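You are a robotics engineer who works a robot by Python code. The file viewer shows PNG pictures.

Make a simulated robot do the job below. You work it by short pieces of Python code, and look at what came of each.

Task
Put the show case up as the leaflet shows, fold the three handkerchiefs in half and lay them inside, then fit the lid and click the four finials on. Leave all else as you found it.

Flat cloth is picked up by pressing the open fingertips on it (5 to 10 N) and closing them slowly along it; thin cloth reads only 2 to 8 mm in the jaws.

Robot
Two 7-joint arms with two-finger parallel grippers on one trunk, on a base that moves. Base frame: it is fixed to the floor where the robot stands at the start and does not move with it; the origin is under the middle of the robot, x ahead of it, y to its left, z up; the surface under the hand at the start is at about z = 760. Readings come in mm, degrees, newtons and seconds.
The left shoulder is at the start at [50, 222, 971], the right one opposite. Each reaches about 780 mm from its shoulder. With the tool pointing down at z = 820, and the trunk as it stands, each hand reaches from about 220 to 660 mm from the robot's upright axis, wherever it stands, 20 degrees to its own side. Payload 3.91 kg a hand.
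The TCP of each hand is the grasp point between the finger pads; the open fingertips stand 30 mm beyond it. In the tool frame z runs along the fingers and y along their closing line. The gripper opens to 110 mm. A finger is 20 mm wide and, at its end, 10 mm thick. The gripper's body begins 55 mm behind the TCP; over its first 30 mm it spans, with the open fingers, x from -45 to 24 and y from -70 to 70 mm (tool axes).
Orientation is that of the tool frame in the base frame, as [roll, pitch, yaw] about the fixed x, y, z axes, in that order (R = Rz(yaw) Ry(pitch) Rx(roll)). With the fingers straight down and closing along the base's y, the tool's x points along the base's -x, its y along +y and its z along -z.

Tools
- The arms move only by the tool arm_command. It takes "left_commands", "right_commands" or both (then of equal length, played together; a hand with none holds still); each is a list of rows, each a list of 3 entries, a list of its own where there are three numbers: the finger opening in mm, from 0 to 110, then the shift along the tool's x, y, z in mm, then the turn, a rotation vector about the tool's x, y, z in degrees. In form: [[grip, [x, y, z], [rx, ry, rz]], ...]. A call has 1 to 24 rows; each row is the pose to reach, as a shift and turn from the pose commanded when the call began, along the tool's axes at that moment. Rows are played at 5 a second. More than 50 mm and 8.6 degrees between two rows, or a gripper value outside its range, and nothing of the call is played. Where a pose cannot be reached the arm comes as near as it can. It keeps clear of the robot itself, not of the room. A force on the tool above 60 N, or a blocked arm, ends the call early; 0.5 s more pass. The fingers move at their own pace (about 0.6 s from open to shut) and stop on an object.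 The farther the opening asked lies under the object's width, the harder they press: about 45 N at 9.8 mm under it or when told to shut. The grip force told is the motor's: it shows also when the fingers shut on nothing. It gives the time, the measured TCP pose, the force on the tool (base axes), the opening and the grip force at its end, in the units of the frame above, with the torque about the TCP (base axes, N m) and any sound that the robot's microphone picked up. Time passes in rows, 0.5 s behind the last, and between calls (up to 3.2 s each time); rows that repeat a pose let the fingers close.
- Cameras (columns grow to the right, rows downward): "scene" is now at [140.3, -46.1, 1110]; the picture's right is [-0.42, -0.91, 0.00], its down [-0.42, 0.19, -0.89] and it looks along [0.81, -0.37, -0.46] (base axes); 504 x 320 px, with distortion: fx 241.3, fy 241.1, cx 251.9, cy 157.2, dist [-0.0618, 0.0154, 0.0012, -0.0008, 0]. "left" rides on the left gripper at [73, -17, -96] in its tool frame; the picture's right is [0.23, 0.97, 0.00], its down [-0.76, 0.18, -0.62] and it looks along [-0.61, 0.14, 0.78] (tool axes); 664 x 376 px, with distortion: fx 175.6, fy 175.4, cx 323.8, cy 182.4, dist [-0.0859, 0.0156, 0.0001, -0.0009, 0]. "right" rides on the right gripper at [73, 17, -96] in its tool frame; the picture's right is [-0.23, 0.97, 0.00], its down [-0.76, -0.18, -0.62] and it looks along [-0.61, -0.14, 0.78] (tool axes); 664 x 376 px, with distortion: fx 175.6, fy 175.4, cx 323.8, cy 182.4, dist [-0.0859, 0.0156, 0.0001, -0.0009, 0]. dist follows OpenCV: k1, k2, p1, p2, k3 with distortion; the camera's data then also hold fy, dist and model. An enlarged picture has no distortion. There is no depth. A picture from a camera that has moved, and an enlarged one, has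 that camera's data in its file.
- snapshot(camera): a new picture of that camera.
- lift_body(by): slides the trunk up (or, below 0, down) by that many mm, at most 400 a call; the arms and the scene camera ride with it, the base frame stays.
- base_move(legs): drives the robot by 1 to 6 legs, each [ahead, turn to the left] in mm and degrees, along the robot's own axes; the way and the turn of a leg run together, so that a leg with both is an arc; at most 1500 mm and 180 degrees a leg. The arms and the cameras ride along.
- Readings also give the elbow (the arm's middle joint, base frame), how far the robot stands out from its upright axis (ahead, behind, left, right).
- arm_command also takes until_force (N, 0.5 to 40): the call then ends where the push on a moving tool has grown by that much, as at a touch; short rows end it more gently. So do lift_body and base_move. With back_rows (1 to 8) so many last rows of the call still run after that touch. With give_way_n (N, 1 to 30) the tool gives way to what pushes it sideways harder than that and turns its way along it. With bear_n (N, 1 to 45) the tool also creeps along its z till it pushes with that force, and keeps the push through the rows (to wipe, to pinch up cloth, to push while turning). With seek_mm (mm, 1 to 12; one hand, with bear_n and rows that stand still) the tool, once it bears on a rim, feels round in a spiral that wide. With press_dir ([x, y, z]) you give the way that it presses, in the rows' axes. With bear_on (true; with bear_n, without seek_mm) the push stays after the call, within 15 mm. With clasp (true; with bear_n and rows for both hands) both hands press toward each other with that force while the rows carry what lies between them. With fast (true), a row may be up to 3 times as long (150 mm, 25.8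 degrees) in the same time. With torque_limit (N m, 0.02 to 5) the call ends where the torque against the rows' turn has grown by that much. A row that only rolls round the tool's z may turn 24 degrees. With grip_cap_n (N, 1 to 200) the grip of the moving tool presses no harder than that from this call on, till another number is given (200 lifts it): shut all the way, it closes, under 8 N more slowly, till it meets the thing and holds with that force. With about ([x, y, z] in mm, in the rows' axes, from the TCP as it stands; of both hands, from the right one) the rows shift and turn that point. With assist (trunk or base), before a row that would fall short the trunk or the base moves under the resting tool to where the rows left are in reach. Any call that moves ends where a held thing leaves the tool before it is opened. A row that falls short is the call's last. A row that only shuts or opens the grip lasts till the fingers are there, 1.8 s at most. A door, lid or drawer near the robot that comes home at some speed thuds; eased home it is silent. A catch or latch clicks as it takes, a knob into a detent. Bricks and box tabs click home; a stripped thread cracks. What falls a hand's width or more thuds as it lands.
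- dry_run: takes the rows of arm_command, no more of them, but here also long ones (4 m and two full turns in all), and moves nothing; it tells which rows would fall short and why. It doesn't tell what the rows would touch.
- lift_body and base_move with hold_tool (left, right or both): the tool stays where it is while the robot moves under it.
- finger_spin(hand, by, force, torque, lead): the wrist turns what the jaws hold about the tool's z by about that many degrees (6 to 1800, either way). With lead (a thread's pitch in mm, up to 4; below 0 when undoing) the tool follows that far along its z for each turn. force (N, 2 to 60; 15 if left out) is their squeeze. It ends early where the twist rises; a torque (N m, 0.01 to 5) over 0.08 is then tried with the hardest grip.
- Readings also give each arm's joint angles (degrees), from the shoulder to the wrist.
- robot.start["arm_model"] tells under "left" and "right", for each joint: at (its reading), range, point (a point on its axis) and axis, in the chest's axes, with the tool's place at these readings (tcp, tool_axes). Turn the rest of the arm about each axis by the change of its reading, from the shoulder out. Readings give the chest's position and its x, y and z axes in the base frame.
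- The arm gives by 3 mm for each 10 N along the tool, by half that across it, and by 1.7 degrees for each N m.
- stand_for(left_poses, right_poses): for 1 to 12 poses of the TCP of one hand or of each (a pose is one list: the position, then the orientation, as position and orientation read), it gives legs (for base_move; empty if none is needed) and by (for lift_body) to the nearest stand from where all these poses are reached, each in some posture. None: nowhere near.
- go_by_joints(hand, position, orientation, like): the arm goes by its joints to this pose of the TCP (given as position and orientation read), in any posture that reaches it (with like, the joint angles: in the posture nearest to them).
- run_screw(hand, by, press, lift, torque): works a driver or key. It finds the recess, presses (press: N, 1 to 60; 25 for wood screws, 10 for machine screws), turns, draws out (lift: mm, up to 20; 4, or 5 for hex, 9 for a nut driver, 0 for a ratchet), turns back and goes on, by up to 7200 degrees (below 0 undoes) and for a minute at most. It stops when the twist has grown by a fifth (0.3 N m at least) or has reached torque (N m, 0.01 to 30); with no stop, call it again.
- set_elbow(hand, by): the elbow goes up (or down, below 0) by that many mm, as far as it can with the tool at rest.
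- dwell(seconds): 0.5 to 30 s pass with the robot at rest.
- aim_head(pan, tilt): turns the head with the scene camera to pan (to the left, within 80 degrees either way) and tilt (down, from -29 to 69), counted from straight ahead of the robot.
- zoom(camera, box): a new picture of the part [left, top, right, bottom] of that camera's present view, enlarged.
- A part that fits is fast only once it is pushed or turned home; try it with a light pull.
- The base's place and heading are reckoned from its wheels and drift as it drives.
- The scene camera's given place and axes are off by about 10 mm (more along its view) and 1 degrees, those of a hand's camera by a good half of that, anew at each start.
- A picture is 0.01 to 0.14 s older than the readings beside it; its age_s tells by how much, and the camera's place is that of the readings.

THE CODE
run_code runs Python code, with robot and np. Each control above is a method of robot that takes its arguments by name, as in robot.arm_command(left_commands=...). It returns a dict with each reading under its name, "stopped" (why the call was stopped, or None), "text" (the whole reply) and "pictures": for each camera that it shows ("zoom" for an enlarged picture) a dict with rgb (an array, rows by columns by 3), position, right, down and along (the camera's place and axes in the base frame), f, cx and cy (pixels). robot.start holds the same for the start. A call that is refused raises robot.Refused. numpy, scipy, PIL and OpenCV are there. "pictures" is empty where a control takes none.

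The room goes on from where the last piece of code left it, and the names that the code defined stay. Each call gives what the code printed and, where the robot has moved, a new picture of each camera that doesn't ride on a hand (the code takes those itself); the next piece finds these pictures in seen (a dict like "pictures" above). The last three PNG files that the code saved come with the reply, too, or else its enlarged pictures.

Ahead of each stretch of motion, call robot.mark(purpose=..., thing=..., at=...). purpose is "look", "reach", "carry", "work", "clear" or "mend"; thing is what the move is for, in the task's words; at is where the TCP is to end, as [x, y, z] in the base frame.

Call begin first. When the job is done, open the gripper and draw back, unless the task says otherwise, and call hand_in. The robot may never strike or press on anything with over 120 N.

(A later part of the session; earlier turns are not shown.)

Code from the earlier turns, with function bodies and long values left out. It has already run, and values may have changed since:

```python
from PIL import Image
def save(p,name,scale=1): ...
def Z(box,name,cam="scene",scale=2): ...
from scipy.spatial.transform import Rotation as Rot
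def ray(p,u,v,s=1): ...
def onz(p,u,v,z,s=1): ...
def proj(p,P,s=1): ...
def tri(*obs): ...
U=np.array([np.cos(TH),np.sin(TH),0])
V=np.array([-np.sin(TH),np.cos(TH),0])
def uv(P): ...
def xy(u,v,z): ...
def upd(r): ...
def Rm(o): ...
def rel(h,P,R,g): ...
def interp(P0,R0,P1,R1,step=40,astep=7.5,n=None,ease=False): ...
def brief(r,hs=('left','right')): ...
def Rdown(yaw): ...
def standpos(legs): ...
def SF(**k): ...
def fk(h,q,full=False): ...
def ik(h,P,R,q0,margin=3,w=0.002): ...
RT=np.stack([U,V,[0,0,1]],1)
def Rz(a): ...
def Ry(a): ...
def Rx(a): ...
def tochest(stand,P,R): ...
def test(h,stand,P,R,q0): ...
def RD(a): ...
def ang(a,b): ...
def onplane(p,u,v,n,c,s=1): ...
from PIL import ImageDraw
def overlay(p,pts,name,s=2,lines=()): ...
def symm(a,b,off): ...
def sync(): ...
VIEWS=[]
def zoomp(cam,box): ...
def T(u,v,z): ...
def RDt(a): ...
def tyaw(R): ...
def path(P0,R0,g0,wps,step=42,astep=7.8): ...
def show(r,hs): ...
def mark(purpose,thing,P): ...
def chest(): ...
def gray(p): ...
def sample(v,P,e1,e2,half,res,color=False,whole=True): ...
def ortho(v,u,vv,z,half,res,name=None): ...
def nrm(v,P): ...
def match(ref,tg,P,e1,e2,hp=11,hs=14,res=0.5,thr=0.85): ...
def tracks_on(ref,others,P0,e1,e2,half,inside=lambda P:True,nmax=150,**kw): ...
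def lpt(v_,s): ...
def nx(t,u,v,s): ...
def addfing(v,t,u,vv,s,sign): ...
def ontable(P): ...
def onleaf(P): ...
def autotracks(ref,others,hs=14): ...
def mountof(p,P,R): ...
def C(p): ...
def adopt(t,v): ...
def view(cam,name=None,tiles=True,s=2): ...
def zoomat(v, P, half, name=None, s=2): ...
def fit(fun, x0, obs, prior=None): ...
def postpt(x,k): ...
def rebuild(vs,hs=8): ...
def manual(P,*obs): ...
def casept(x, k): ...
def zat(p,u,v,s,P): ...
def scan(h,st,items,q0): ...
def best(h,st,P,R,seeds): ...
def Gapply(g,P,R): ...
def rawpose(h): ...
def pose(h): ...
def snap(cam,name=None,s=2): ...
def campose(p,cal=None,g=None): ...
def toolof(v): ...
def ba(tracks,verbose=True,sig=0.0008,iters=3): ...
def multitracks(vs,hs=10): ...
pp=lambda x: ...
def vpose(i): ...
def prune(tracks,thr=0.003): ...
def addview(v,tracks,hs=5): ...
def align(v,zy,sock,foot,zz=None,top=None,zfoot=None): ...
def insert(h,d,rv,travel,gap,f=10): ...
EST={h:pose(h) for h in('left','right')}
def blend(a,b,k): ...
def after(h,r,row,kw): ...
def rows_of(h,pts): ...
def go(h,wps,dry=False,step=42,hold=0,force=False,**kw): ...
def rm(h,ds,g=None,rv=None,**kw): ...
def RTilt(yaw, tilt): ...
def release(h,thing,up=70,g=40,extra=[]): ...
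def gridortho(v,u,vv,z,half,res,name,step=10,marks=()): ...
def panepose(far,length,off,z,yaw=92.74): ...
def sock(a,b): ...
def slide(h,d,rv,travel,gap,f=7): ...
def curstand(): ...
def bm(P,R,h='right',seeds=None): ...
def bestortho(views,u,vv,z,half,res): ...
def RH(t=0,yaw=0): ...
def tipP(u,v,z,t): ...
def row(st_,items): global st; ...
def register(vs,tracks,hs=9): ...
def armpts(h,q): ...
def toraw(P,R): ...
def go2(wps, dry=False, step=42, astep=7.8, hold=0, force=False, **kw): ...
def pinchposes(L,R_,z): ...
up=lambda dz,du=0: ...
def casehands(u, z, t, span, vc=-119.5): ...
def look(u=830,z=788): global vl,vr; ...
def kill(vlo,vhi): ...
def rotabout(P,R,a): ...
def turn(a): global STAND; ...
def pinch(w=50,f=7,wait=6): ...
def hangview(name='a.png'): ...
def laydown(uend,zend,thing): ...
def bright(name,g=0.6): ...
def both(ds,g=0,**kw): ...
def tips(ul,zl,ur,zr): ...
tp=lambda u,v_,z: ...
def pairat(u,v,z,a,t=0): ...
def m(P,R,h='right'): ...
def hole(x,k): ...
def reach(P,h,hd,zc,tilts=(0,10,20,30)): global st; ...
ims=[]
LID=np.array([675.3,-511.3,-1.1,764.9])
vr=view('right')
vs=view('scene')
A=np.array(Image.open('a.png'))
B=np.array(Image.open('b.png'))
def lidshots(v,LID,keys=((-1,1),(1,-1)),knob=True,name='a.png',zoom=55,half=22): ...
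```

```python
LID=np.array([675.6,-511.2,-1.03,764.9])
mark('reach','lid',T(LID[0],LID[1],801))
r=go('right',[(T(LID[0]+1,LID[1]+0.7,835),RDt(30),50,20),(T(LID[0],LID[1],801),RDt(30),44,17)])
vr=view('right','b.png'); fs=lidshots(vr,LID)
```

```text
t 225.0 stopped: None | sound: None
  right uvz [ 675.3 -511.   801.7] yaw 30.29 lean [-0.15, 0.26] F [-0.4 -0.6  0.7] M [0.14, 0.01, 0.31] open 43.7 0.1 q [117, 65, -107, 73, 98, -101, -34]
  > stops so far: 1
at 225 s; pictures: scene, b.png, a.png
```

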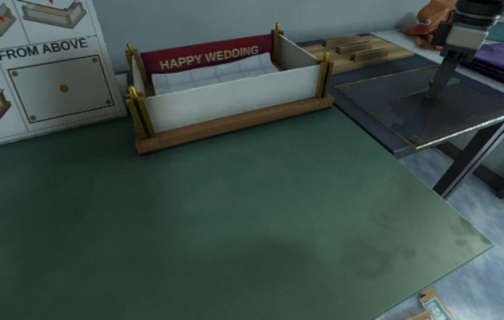

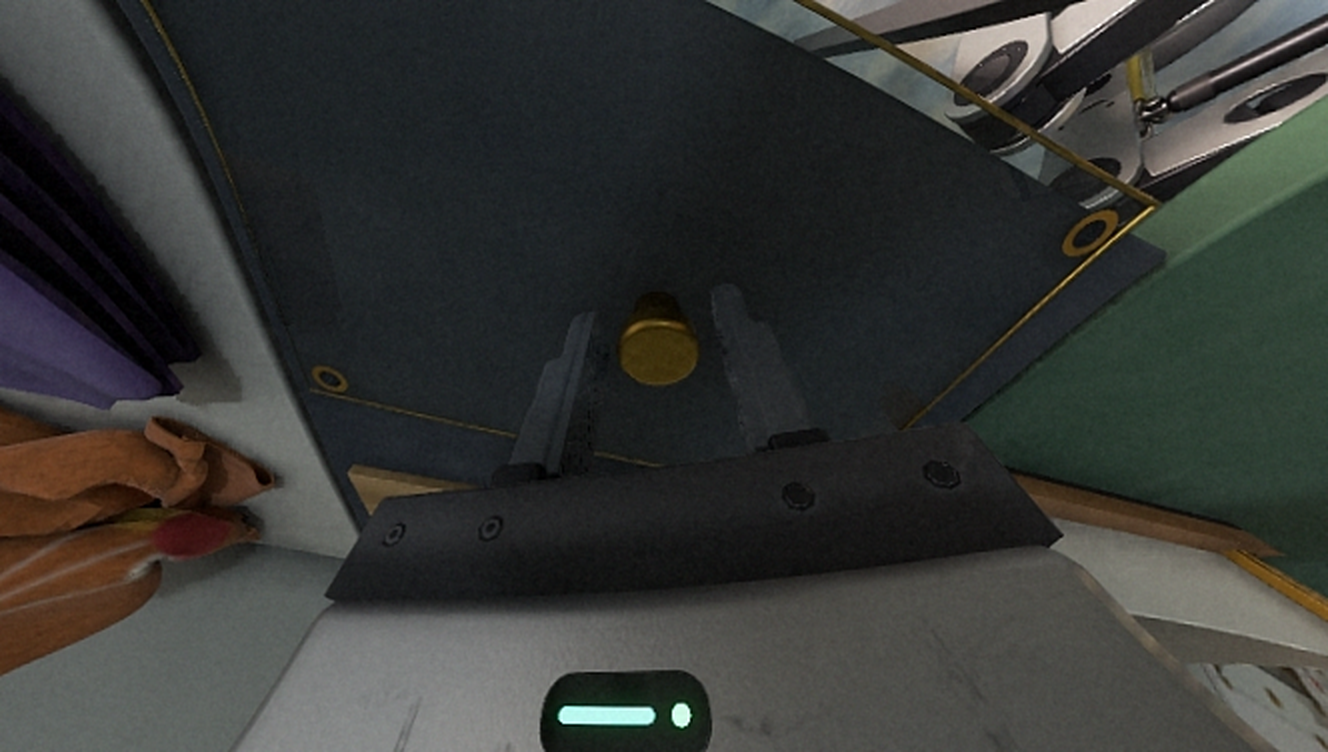

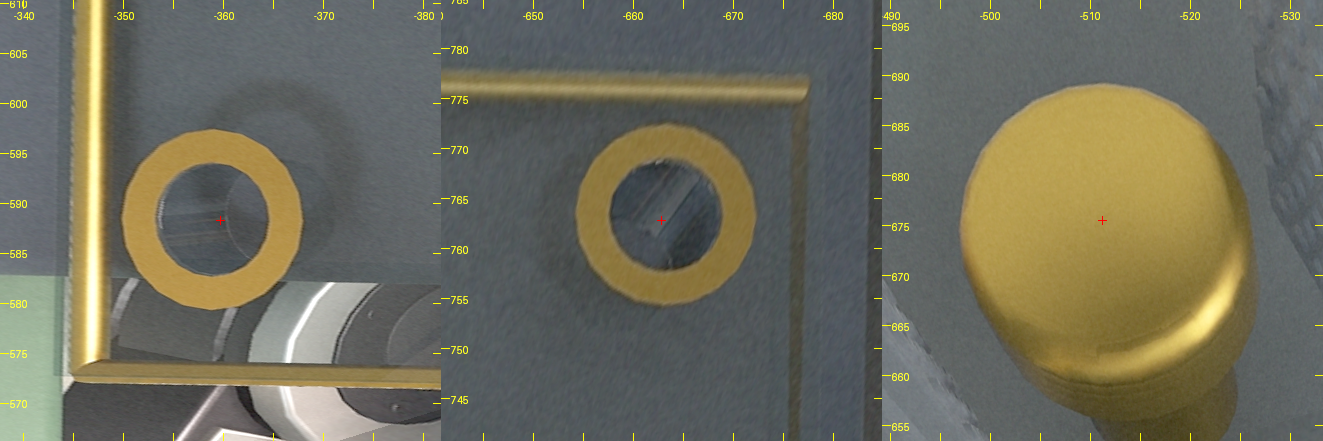

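```python
P0,R0=EST['right']
r=go('right',[(P0,R0,0)],hold=2)
Pg,Rg=pose('right')
mark('carry','lid',T(831.3,-121.55,888))
r=go('right',[(P0+[0,0,10],R0,0,5),(P0+T(6,6,50),R0,0,20),(P0+T(25,30,122),R0,0,28)])
vr=view('right','b.png'); vs=view('scene','c.png')
P_,R_=pose('right'); L1=np.r_[uv(P_)[:2]+(LID[:2]-uv(Pg)[:2]),LID[2],765.3+P_[2]-Pg[2]]
fs=lidshots(vr,L1)
```

```text
t 226.0 stopped: None | sound: None
  right uvz [ 676.  -511.3  801.9] yaw 30.29 lean [-0.15, 0.26] F [ 1.1 -1.2  0.8] M [0.31, 0.15, 0.23] open 28.9 45.1 q [117, 65, -107, 73, 98, -101, -34]
  > left_mean force: [-0.8, -0.07, 0.4]
  > right_mean force: [-0.06, -1.01, 0.87]
  > stops so far: 1
t 228.1 stopped: None | sound: None
  right uvz [ 700.6 -480.8  923.4] yaw 30.19 lean [0.01, -0.22] F [ 0.2 -0.  -4.1] M [0.04, -0.08, 0.04] open 28.9 45.2 q [126, 50, -103, 56, 100, -115, -36]
  > stops so far: 1
at 228 s; pictures: scene, b.png, c.png, a.png
```

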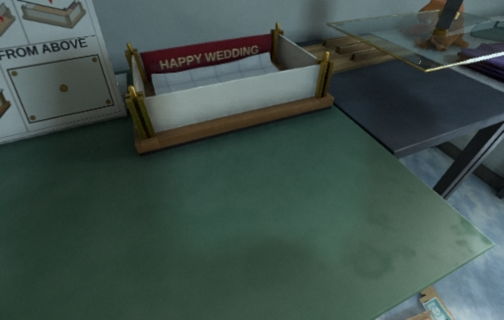

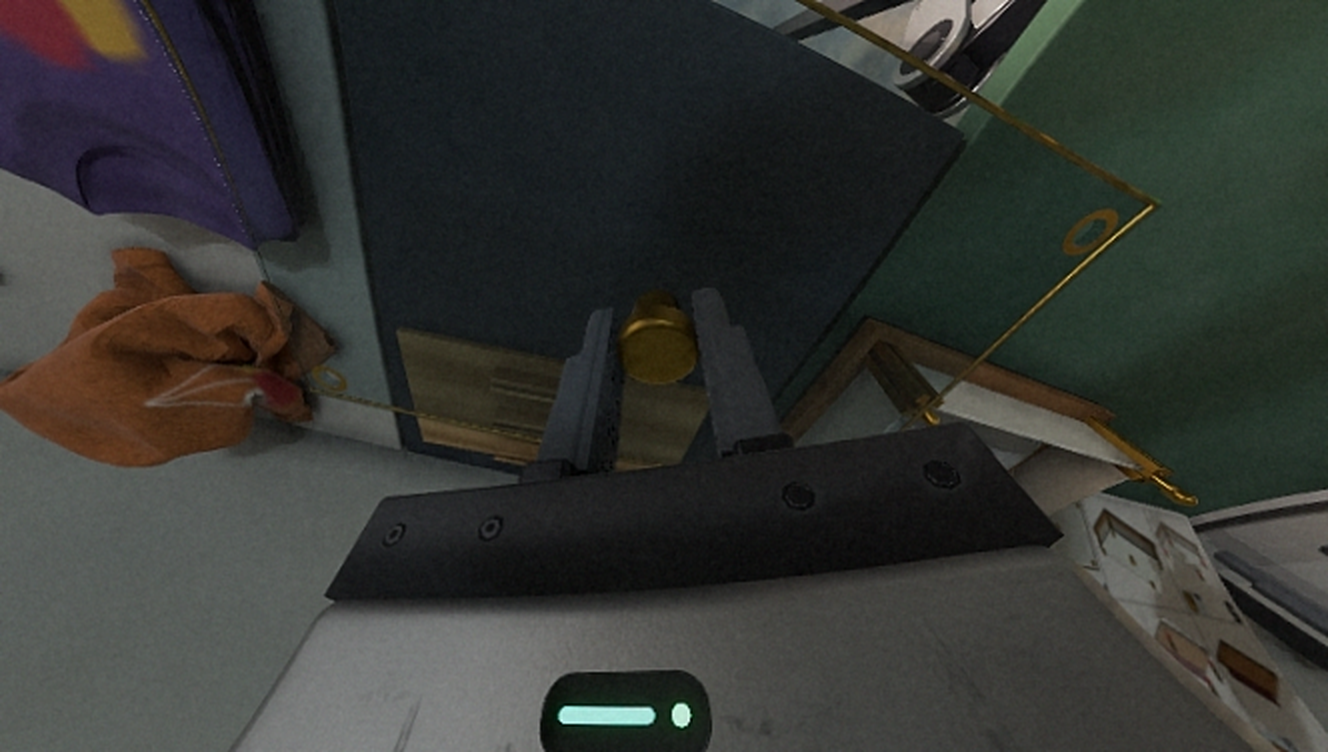

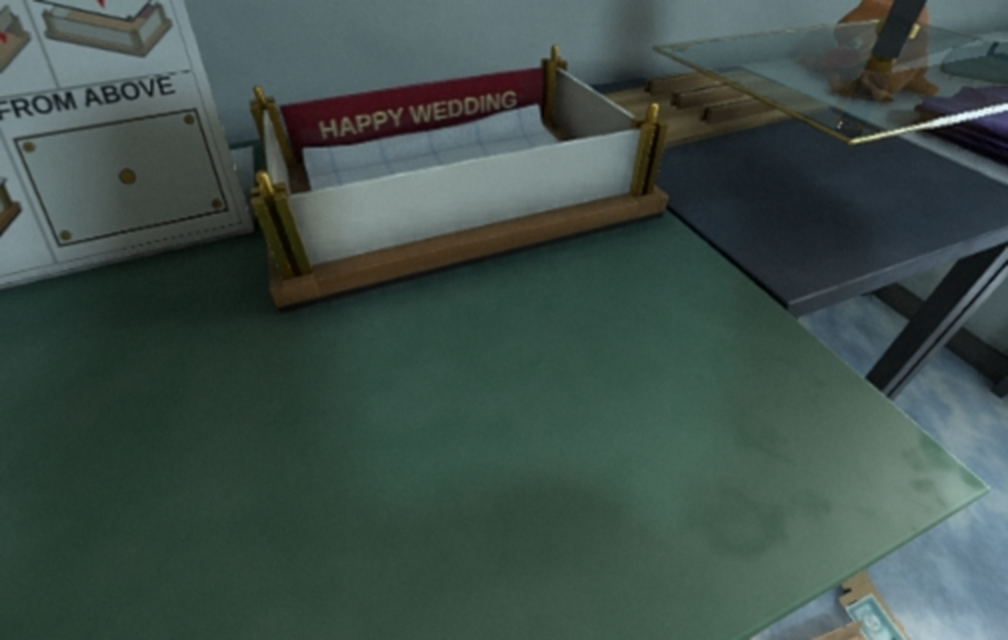

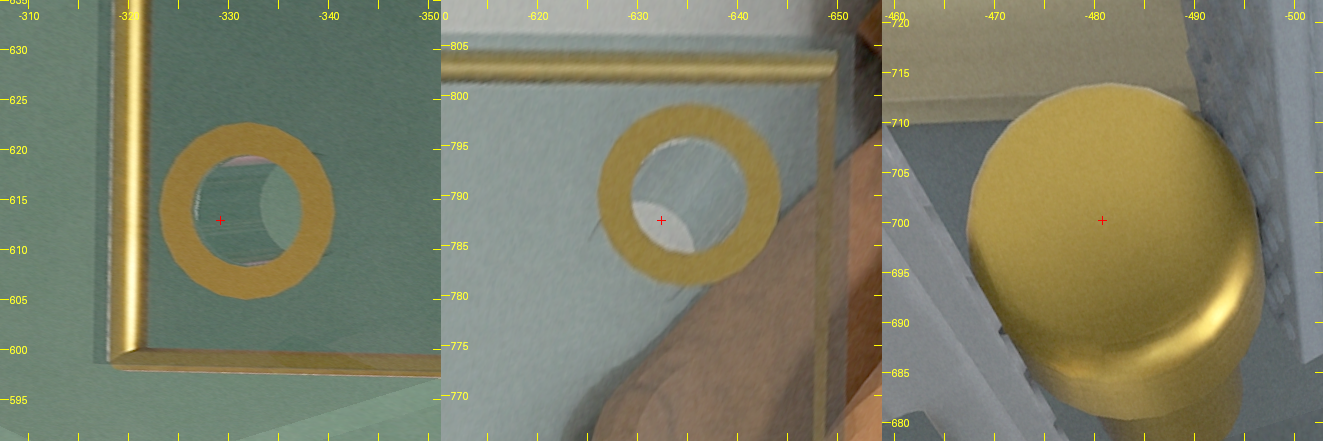

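```python
lidR=Rg.T@RT@Rz(-1.0); lidP=Rg.T@(T(675.7,-511.1,765.3)-Pg)
def lidpose(u,v,ztop,yaw):
    R=RT@Rz(yaw)@lidR.T; return T(u,v,ztop)-R@lidP,R
def lidnow():
    P,R=pose('right'); Q=RT.T@R@lidR; return uv(P+R@lidP),np.round(np.degrees(Rot.from_matrix(Q).as_rotvec()),2)
print(lidnow())
r=go('right',[(*lidpose(770,-330,888,-1.1),0,34),(*lidpose(826,-150,886,-1.1),0,34),(*lidpose(831.3,-121.55,877,-1.1),0,16)],hold=1)
print(lidnow())
vr=view('right','b.png'); vs=view('scene','c.png')
```

```text
(array([ 700.4, -480.9,  886.8]), array([-0.5, -0.2, -1.1]))
t 231.4 stopped: None | sound: None
  right uvz [ 832.6 -121.5  913.4] yaw 30.09 lean [0.07, 0.27] F [-1.3 -1.  -3.7] M [0.26, 0.01, 0.04] open 28.9 45.4 q [119, 1, -102, 38, 117, -106, -4]
  > stops so far: 1
(array([ 832.5, -121.3,  876.8]), array([ 0. , -0.2, -1.2]))
at 231 s; pictures: scene, b.png, c.png
```

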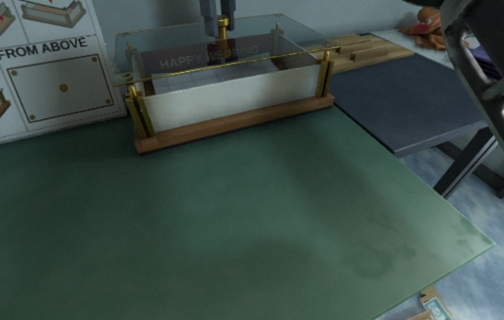

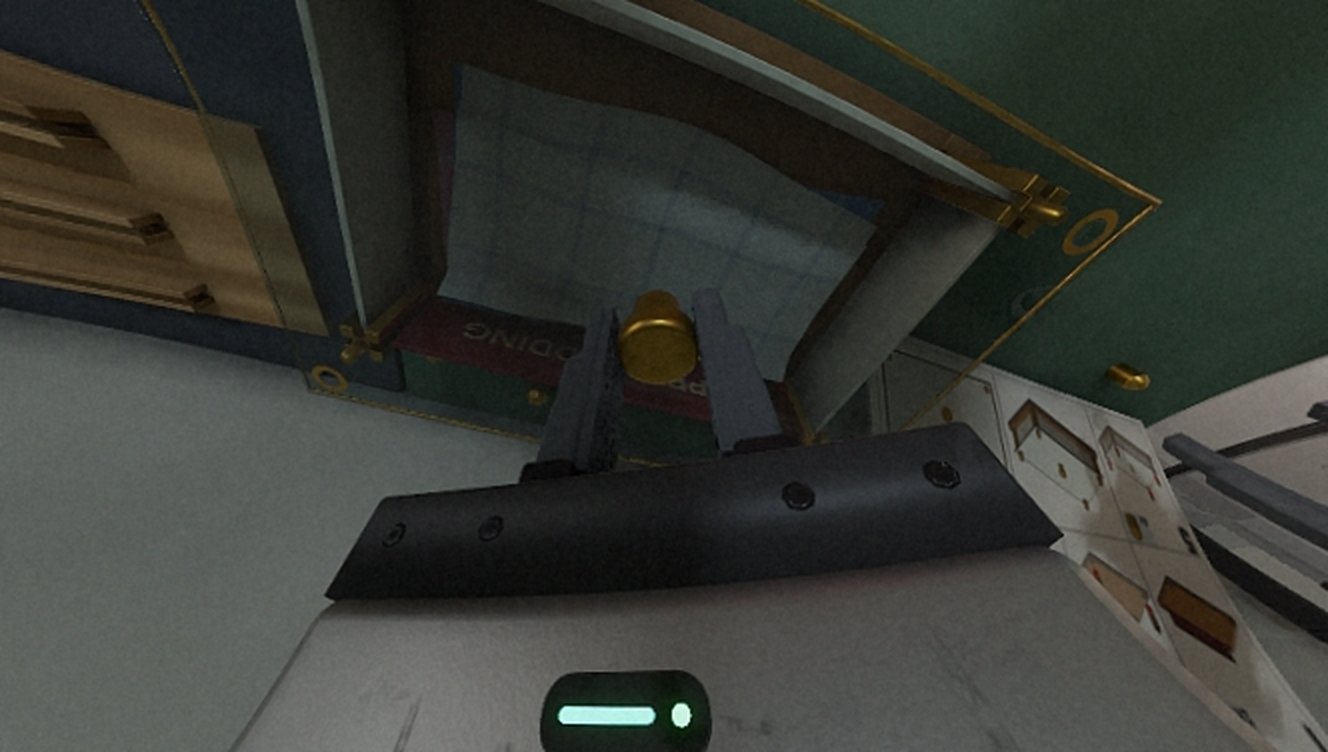

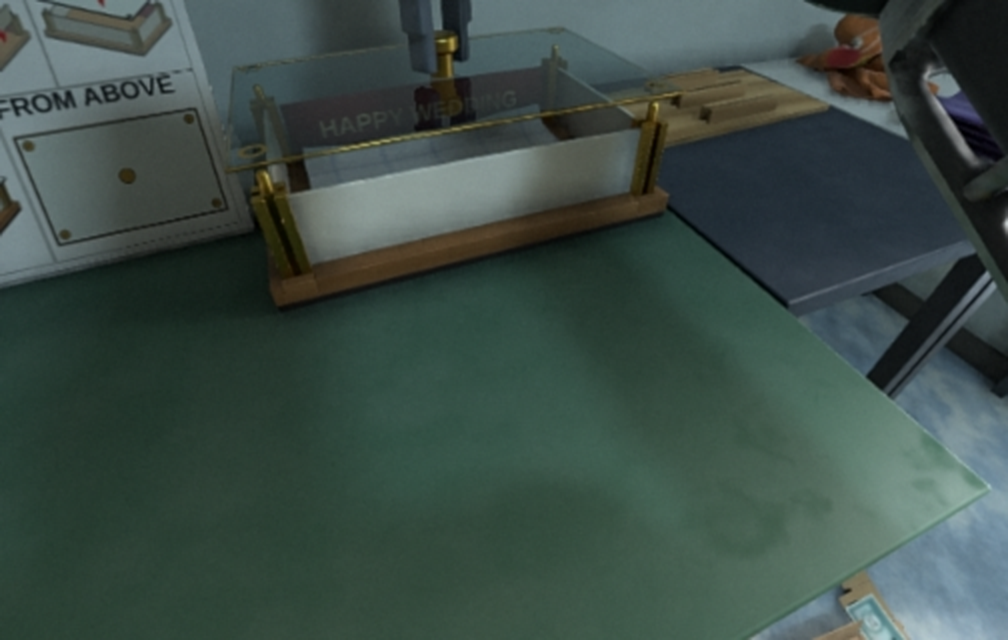

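```python
KEYS={'FL':(-1,1),'BL':(1,1),'FR':(-1,-1),'BR':(1,-1)}
PIN={k:uv(sock(*s))[:2] for k,s in KEYS.items()}; print(PIN)
def holenow(k):
    P,R=pose('right'); return P+R@lidP+R@lidR@np.array([KEYS[k][0]*90,KEYS[k][1]*150,0.])
def facing(v,P,half,res,draw=(),zoom=None):
    # picture on a plane through P that faces the camera; draw: list of point arrays
    if zoom: zoomat(v,P,zoom)
    o,_=campose(v); d=(P-o)/np.linalg.norm(P-o); e1=np.cross(d,[0,0,1.]); e1/=np.linalg.norm(e1); e2=np.cross(d,e1)
    im=sample(v,P,e1,e2,half,res,True,False); im=(np.clip((im/255.)**0.6*1.1,0,1)*255).astype(np.uint8)
    I=Image.fromarray(im); D=ImageDraw.Draw(I); n=I.width//2
    def to(X):
        w=X-o; Y=o+w*np.dot(P-o,d)/np.dot(w,d)-P; return (n+Y@e1/res,n+Y@e2/res)
    for pts_,col in draw:
        for X in pts_:
            x,y=to(X); D.ellipse([x-1,y-1,x+1,y+1],fill=col)
    def rayof(x,y):
        Y=P+(x-n)*res*e1+(y-n)*res*e2-o; return o,Y/np.linalg.norm(Y)
    return np.array(I),rayof
def circ(c,r,n=24,e1=None,e2=None):
    e1=U if e1 is None else e1; e2=V if e2 is None else e2
    return [c+r*(np.cos(a)*e1+np.sin(a)*e2) for a in np.linspace(0,2*np.pi,n,endpoint=False)]
def ball(v,c,r,n=16):
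    o,_=campose(v); d=(c-o)/np.linalg.norm(c-o); e1=np.cross(d,[0,0,1.]); e1/=np.linalg.norm(e1); return circ(c,r,n,e1,np.cross(d,e1))
def corner(v,k,zoom,lid=True,zc=866,half=22):
    dr=[(ball(v,T(*PIN[k],860),4),(0,255,255)),(circ(T(*PIN[k],849),4,12),(0,255,255))]+([(circ(holenow(k),9),(255,0,0))] if lid else [])
    return facing(v,T(*PIN[k],zc),half,0.1,dr,zoom)
cs={('r',k):corner(vr,k,55) for k in ('FL','BR')}; cs.update({('s',k):corner(vs,k,42) for k in KEYS})
Image.fromarray(np.vstack([np.hstack([cs[c][0] for c in [('r','FL'),('s','FL'),('s','BL')]]),np.hstack([cs[c][0] for c in [('r','BR'),('s','BR'),('s','FR')]])])).save('a.png')
```

```text
{'FL': array([744.2,  30.2]), 'BL': array([924.2,  26.7]), 'FR': array([ 738.5, -269.8]), 'BR': array([ 918.4, -273.3])}
at 231 s; pictures: a.png
```

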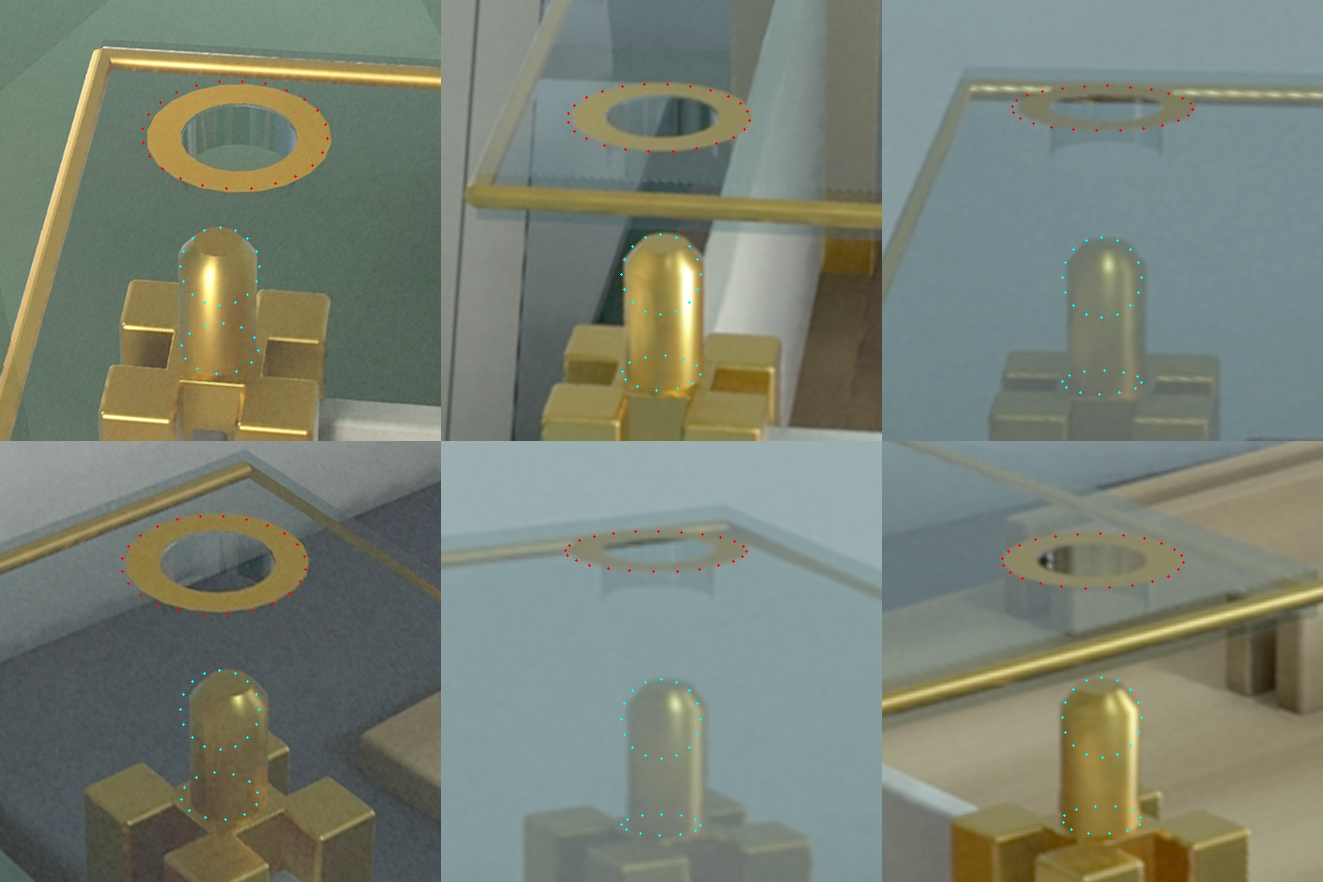

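```python
mark('carry','lid',pose('right')[0]+T(-1.5,-0.3,-23))
zs=[3,6,9,12,15,18,21,23.5,26,28]; k=[0.7]+[1]*9
r=rm('right',[(-1.5*a,-0.3*a,-z) for a,z in zip(k,zs)],rv=[np.array([0,0.15,0.12])*a for a in k],until_force=8)
print(lidnow())
vr=view('right'); vs=view('scene')
cs={('r',k):corner(vr,k,55,zc=855) for k in ('FL','BR')}; cs.update({('s',k):corner(vs,k,42,zc=855) for k in KEYS})
Image.fromarray(np.vstack([np.hstack([cs[c][0] for c in [('r','FL'),('s','FL'),('s','BL')]]),np.hstack([cs[c][0] for c in [('r','BR'),('s','BR'),('s','FR')]])])).save('a.png')
```

```text
t 234.0 stopped: stopped in row 10 (right hand): the force on the tool changed by as much as was asked; the commanded pose now lies on the row's line, as far along as the tool got | sound: None
  right uvz [ 831.2 -122.1  890.8] yaw 30.09 lean [0.02, 0.36] F [-0.2 -0.6 -2.3] M [0.16, -0.09, 0.37] open 28.9 45.8 q [118, 4, -102, 44, 116, -103, -1]
  > stops so far: 1
  > stopped in row 10 (right hand): the force on the tool changed by as much as was asked; the commanded pose now lies on the row's line, as far along as the tool got
(array([ 831.1, -121.9,  854.2]), array([ 0.1, -0.2, -1.2]))
at 234 s; pictures: scene, a.png
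```

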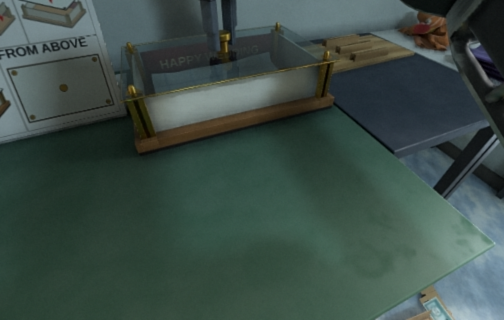

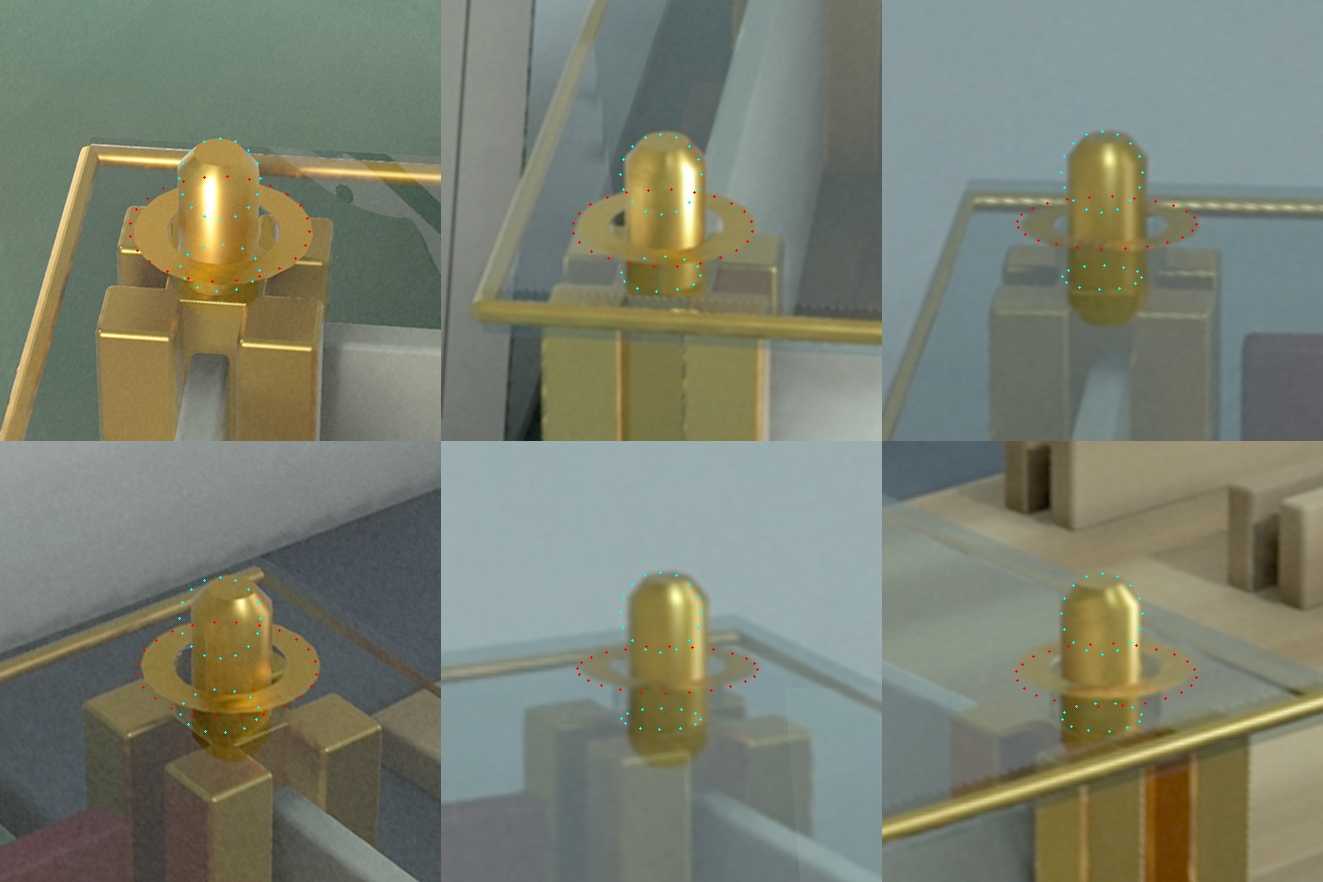

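```python
vl=view('left')
FIN={'F1':np.array([812,372.]),'F2':np.array([1008,29.]),'F3':np.array([982,-271.]),'F4':np.array([1008,-181.])}
def finshot(v,p,z0=761.3,zoom=55,half=25,r=9,hh=26):
    c=T(p[0],p[1],z0)
    return facing(v,c+[0,0,13],half,0.114,[(circ(c,r),(255,0,0)),(ball(v,c+[0,0,hh-r],r),(0,255,255))],zoom)
S=[finshot(vl,FIN['F1']),finshot(vr,FIN['F1']),finshot(vr,FIN['F4']),finshot(vr,FIN['F3'])]
Image.fromarray(np.vstack([np.hstack([S[0][0],S[1][0]]),np.hstack([S[2][0],S[3][0]])])).save('a.png')
gridortho(vr,1000,-150,761.3,200,0.5,'b.png',step=20); bright('b.png')
print([ (v['id'],v['cam'],v['stand'],np.round(uv(campose(v)[0])).tolist()) for v in (VIEWS.values() if isinstance(VIEWS,dict) else VIEWS) if v['cam']!='scene' and uv(campose(v)[0])[0]>800])
```

```text
[(13, 'right', 3, [892.0, -79.0, 1034.0]), (18, 'right', 3, [909.0, -79.0, 983.0]), (19, 'right', 3, [921.0, -54.0, 990.0]), (20, 'right', 3, [903.0, -350.0, 1009.0]), (22, 'right', 3, [860.0, -564.0, 985.0]), (23, 'right', 3, [861.0, -562.0, 935.0]), (26, 'right', 3, [911.0, -535.0, 987.0]), (28, 'right', 3, [913.0, -534.0, 940.0]), (29, 'right', 3, [815.0, -257.0, 1027.0]), (31, 'right', 3, [966.0, -479.0, 980.0]), (33, 'right', 3, [965.0, -482.0, 939.0]), (50, 'left', 4, [832.0, -77.0, 978.0]), (51, 'right', 4, [802.0, -298.0, 978.0]), (53, 'left', 4, [860.0, -77.0, 1012.0]), (54, 'right', 4, [831.0, -297.0, 1014.0]), (62, 'left', 6, [858.0, -77.0, 953.0]), (63, 'right', 6, [827.0, -302.0, 953.0]), (64, 'left', 6, [846.0, -78.0, 1012.0]), (65, 'right', 6, [814.0, -303.0, 1013.0]), (67, 'left', 6, [872.0, -89.0, 908.0]), (68, 'right', 6, [841.0, -269.0, 907.0]), (69, 'left', 6, [860.0, -89.0, 909.0]), (70, 'right', 6, [823.0, -269.0, 910.0]), (71, 'left', 6, [887.0, -88.0, 908.0]), (72, 'right',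 6, [854.0, -269.0, 909.0]), (74, 'left', 6, [845.0, -77.0, 1012.0]), (75, 'right', 6, [816.0, -301.0, 1013.0]), (87, 'left', 8, [857.0, -78.0, 954.0]), (88, 'right', 8, [826.0, -303.0, 954.0]), (90, 'left', 8, [845.0, -78.0, 1012.0]), (91, 'right', 8, [815.0, -302.0, 1014.0])]
at 234 s; pictures: a.png, b.png
```

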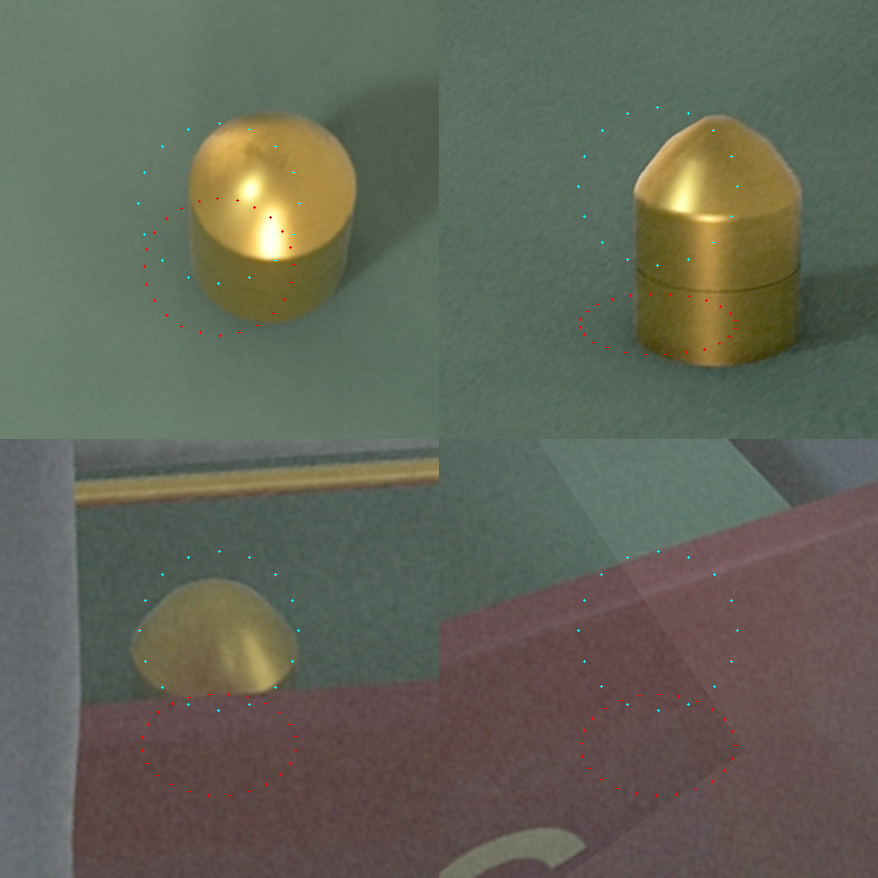

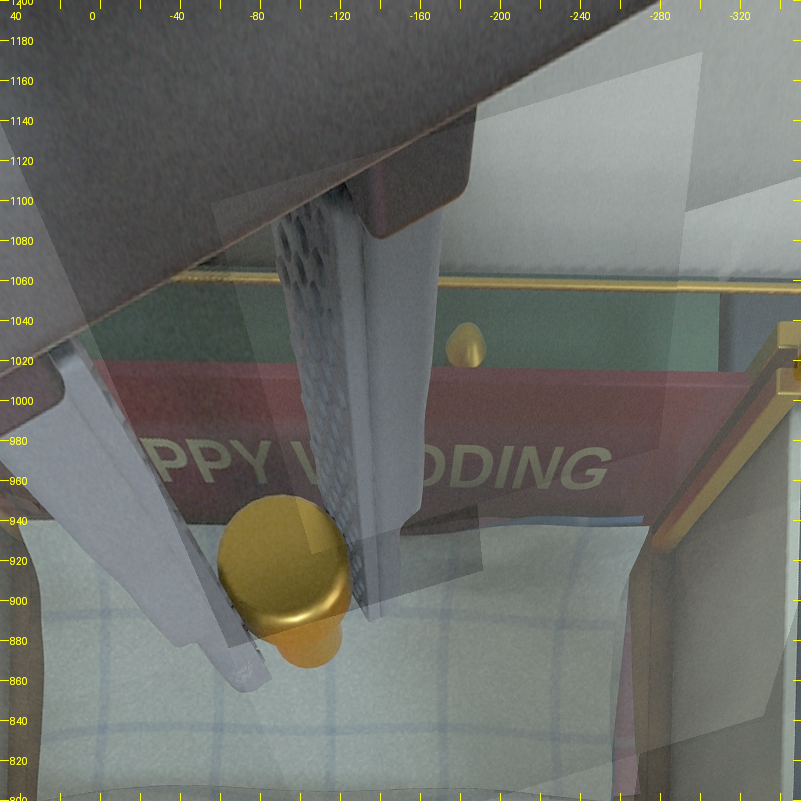

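```python
gridortho(VIEWS[13],1000,0,761.3,150,0.5,'a.png',step=20,marks=[FIN['F2']]); A=np.array(Image.open('a.png'))
gridortho(VIEWS[90],1000,0,761.3,150,0.5,'a.png',step=20,marks=[FIN['F2']]); B=np.array(Image.open('a.png'))
gridortho(VIEWS[20],1000,-230,761.3,150,0.5,'a.png',step=20,marks=[FIN['F3'],FIN['F4']]); C_=np.array(Image.open('a.png'))
gridortho(VIEWS[91],1000,-230,761.3,150,0.5,'a.png',step=20,marks=[FIN['F3'],FIN['F4']]); D_=np.array(Image.open('a.png'))
Image.fromarray(np.vstack([np.hstack([A,B]),np.hstack([C_,D_])])).save('a.png'); bright('a.png')
save(VIEWS[90],'b.png',2); bright('b.png'); save(VIEWS[13],'c.png',2); bright('c.png')
```

```text
at 234 s; pictures: a.png, b.png, c.png
```

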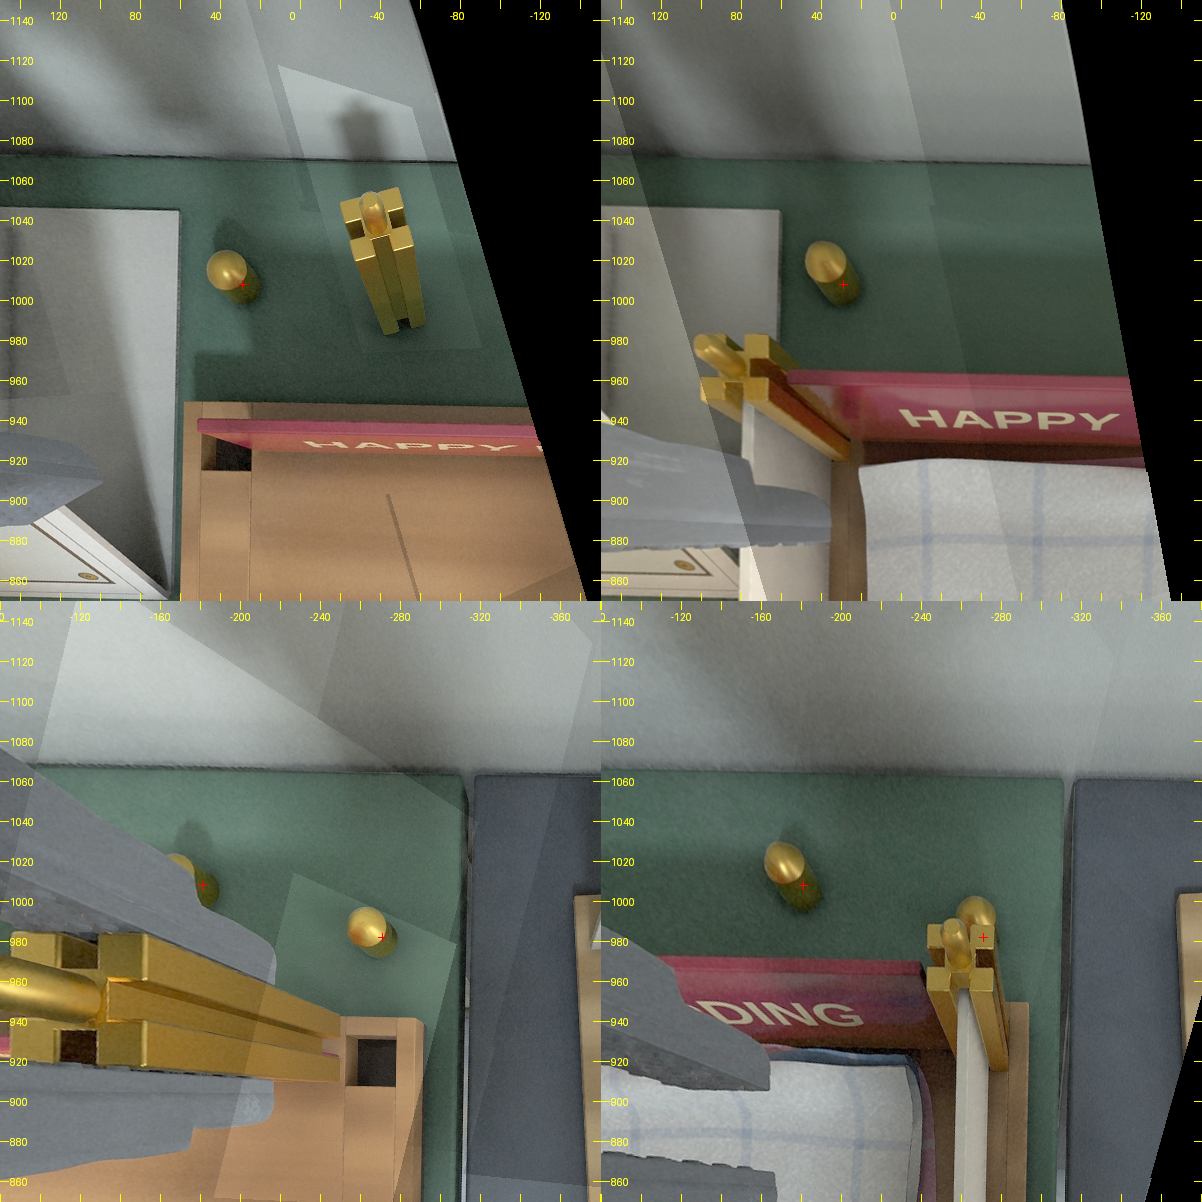

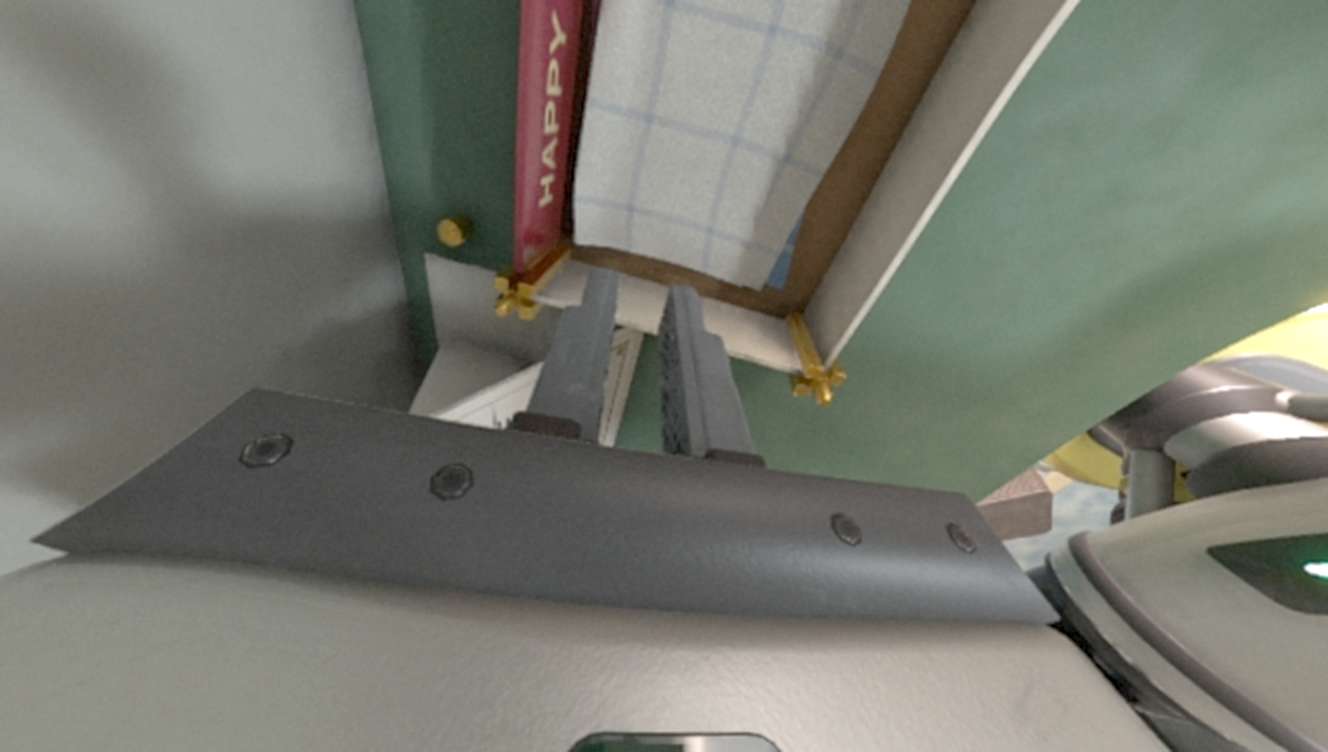

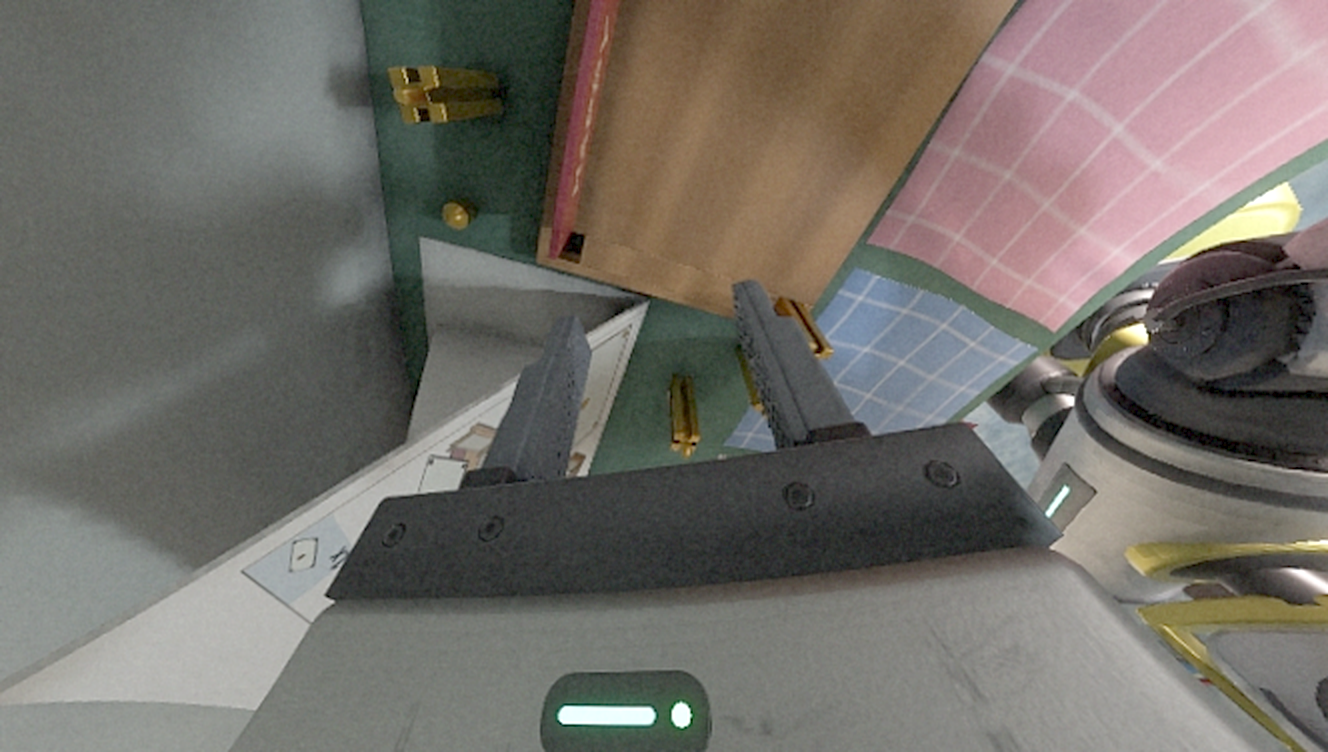

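```python
Pt,Rt=toolof(vl)
for (x,y) in [(35,541),(253,389),(968,493),(1056,619),(70,553),(0,577),(1140,752)]:
    o,d=ray(C(vl),x,y,2); o=Rt.T@(o-Pt); d=Rt.T@d
    print((x,y),np.round(o+d*(24-o[0])/d[0],1),np.round(o+d*(-55-o[2])/d[2],1))
VV=list(VIEWS.values()) if isinstance(VIEWS,dict) else VIEWS
sc=[v for v in VV if v['cam']=='scene']
th=[]
for v in sc:
    I=Image.fromarray(v['rgb'].astype(np.uint8)).resize((252,160)); ImageDraw.Draw(I).text((3,3),str(v['id']),fill=(255,255,0)); th.append(np.array(I))
while len(th)%6: th.append(np.zeros_like(th[0]))
Image.fromarray(np.vstack([np.hstack(th[i:i+6]) for i in range(0,len(th),6)])).save('a.png'); bright('a.png')
print(VV[-1].keys())
```

```text
(35, 541) [ 24.  -54.  -75.1] [ -44.1 -129.8  -55. ]
(253, 389) [ 24.  -53.9 -56.9] [ 21.6 -56.6 -55. ]
(968, 493) [ 24.   54.  -56.3] [ 22.3  56.9 -55. ]
(1056, 619) [ 24.   52.8 -75.1] [-44.8 168.7 -55. ]
(70, 553) [ 24.  -51.1 -75.9] [ -52.3 -130.4  -55. ]
(0, 577) [ 24.  -52.7 -77.3] [ -70.1 -154.3  -55. ]
(1140, 752) [ 24.   48.9 -85.6] [-1634.2  2675.9   -55. ]
dict_keys(['position', 'right', 'down', 'along', 'f', 'cx', 'cy', 'fy', 'dist', 'model', 'age_s', 'rgb', 'cam', 'stand', 'tool', 'tiles', 'id', 'opening', 'q', '_o', '_R'])
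at 234 s; pictures: a.png
```

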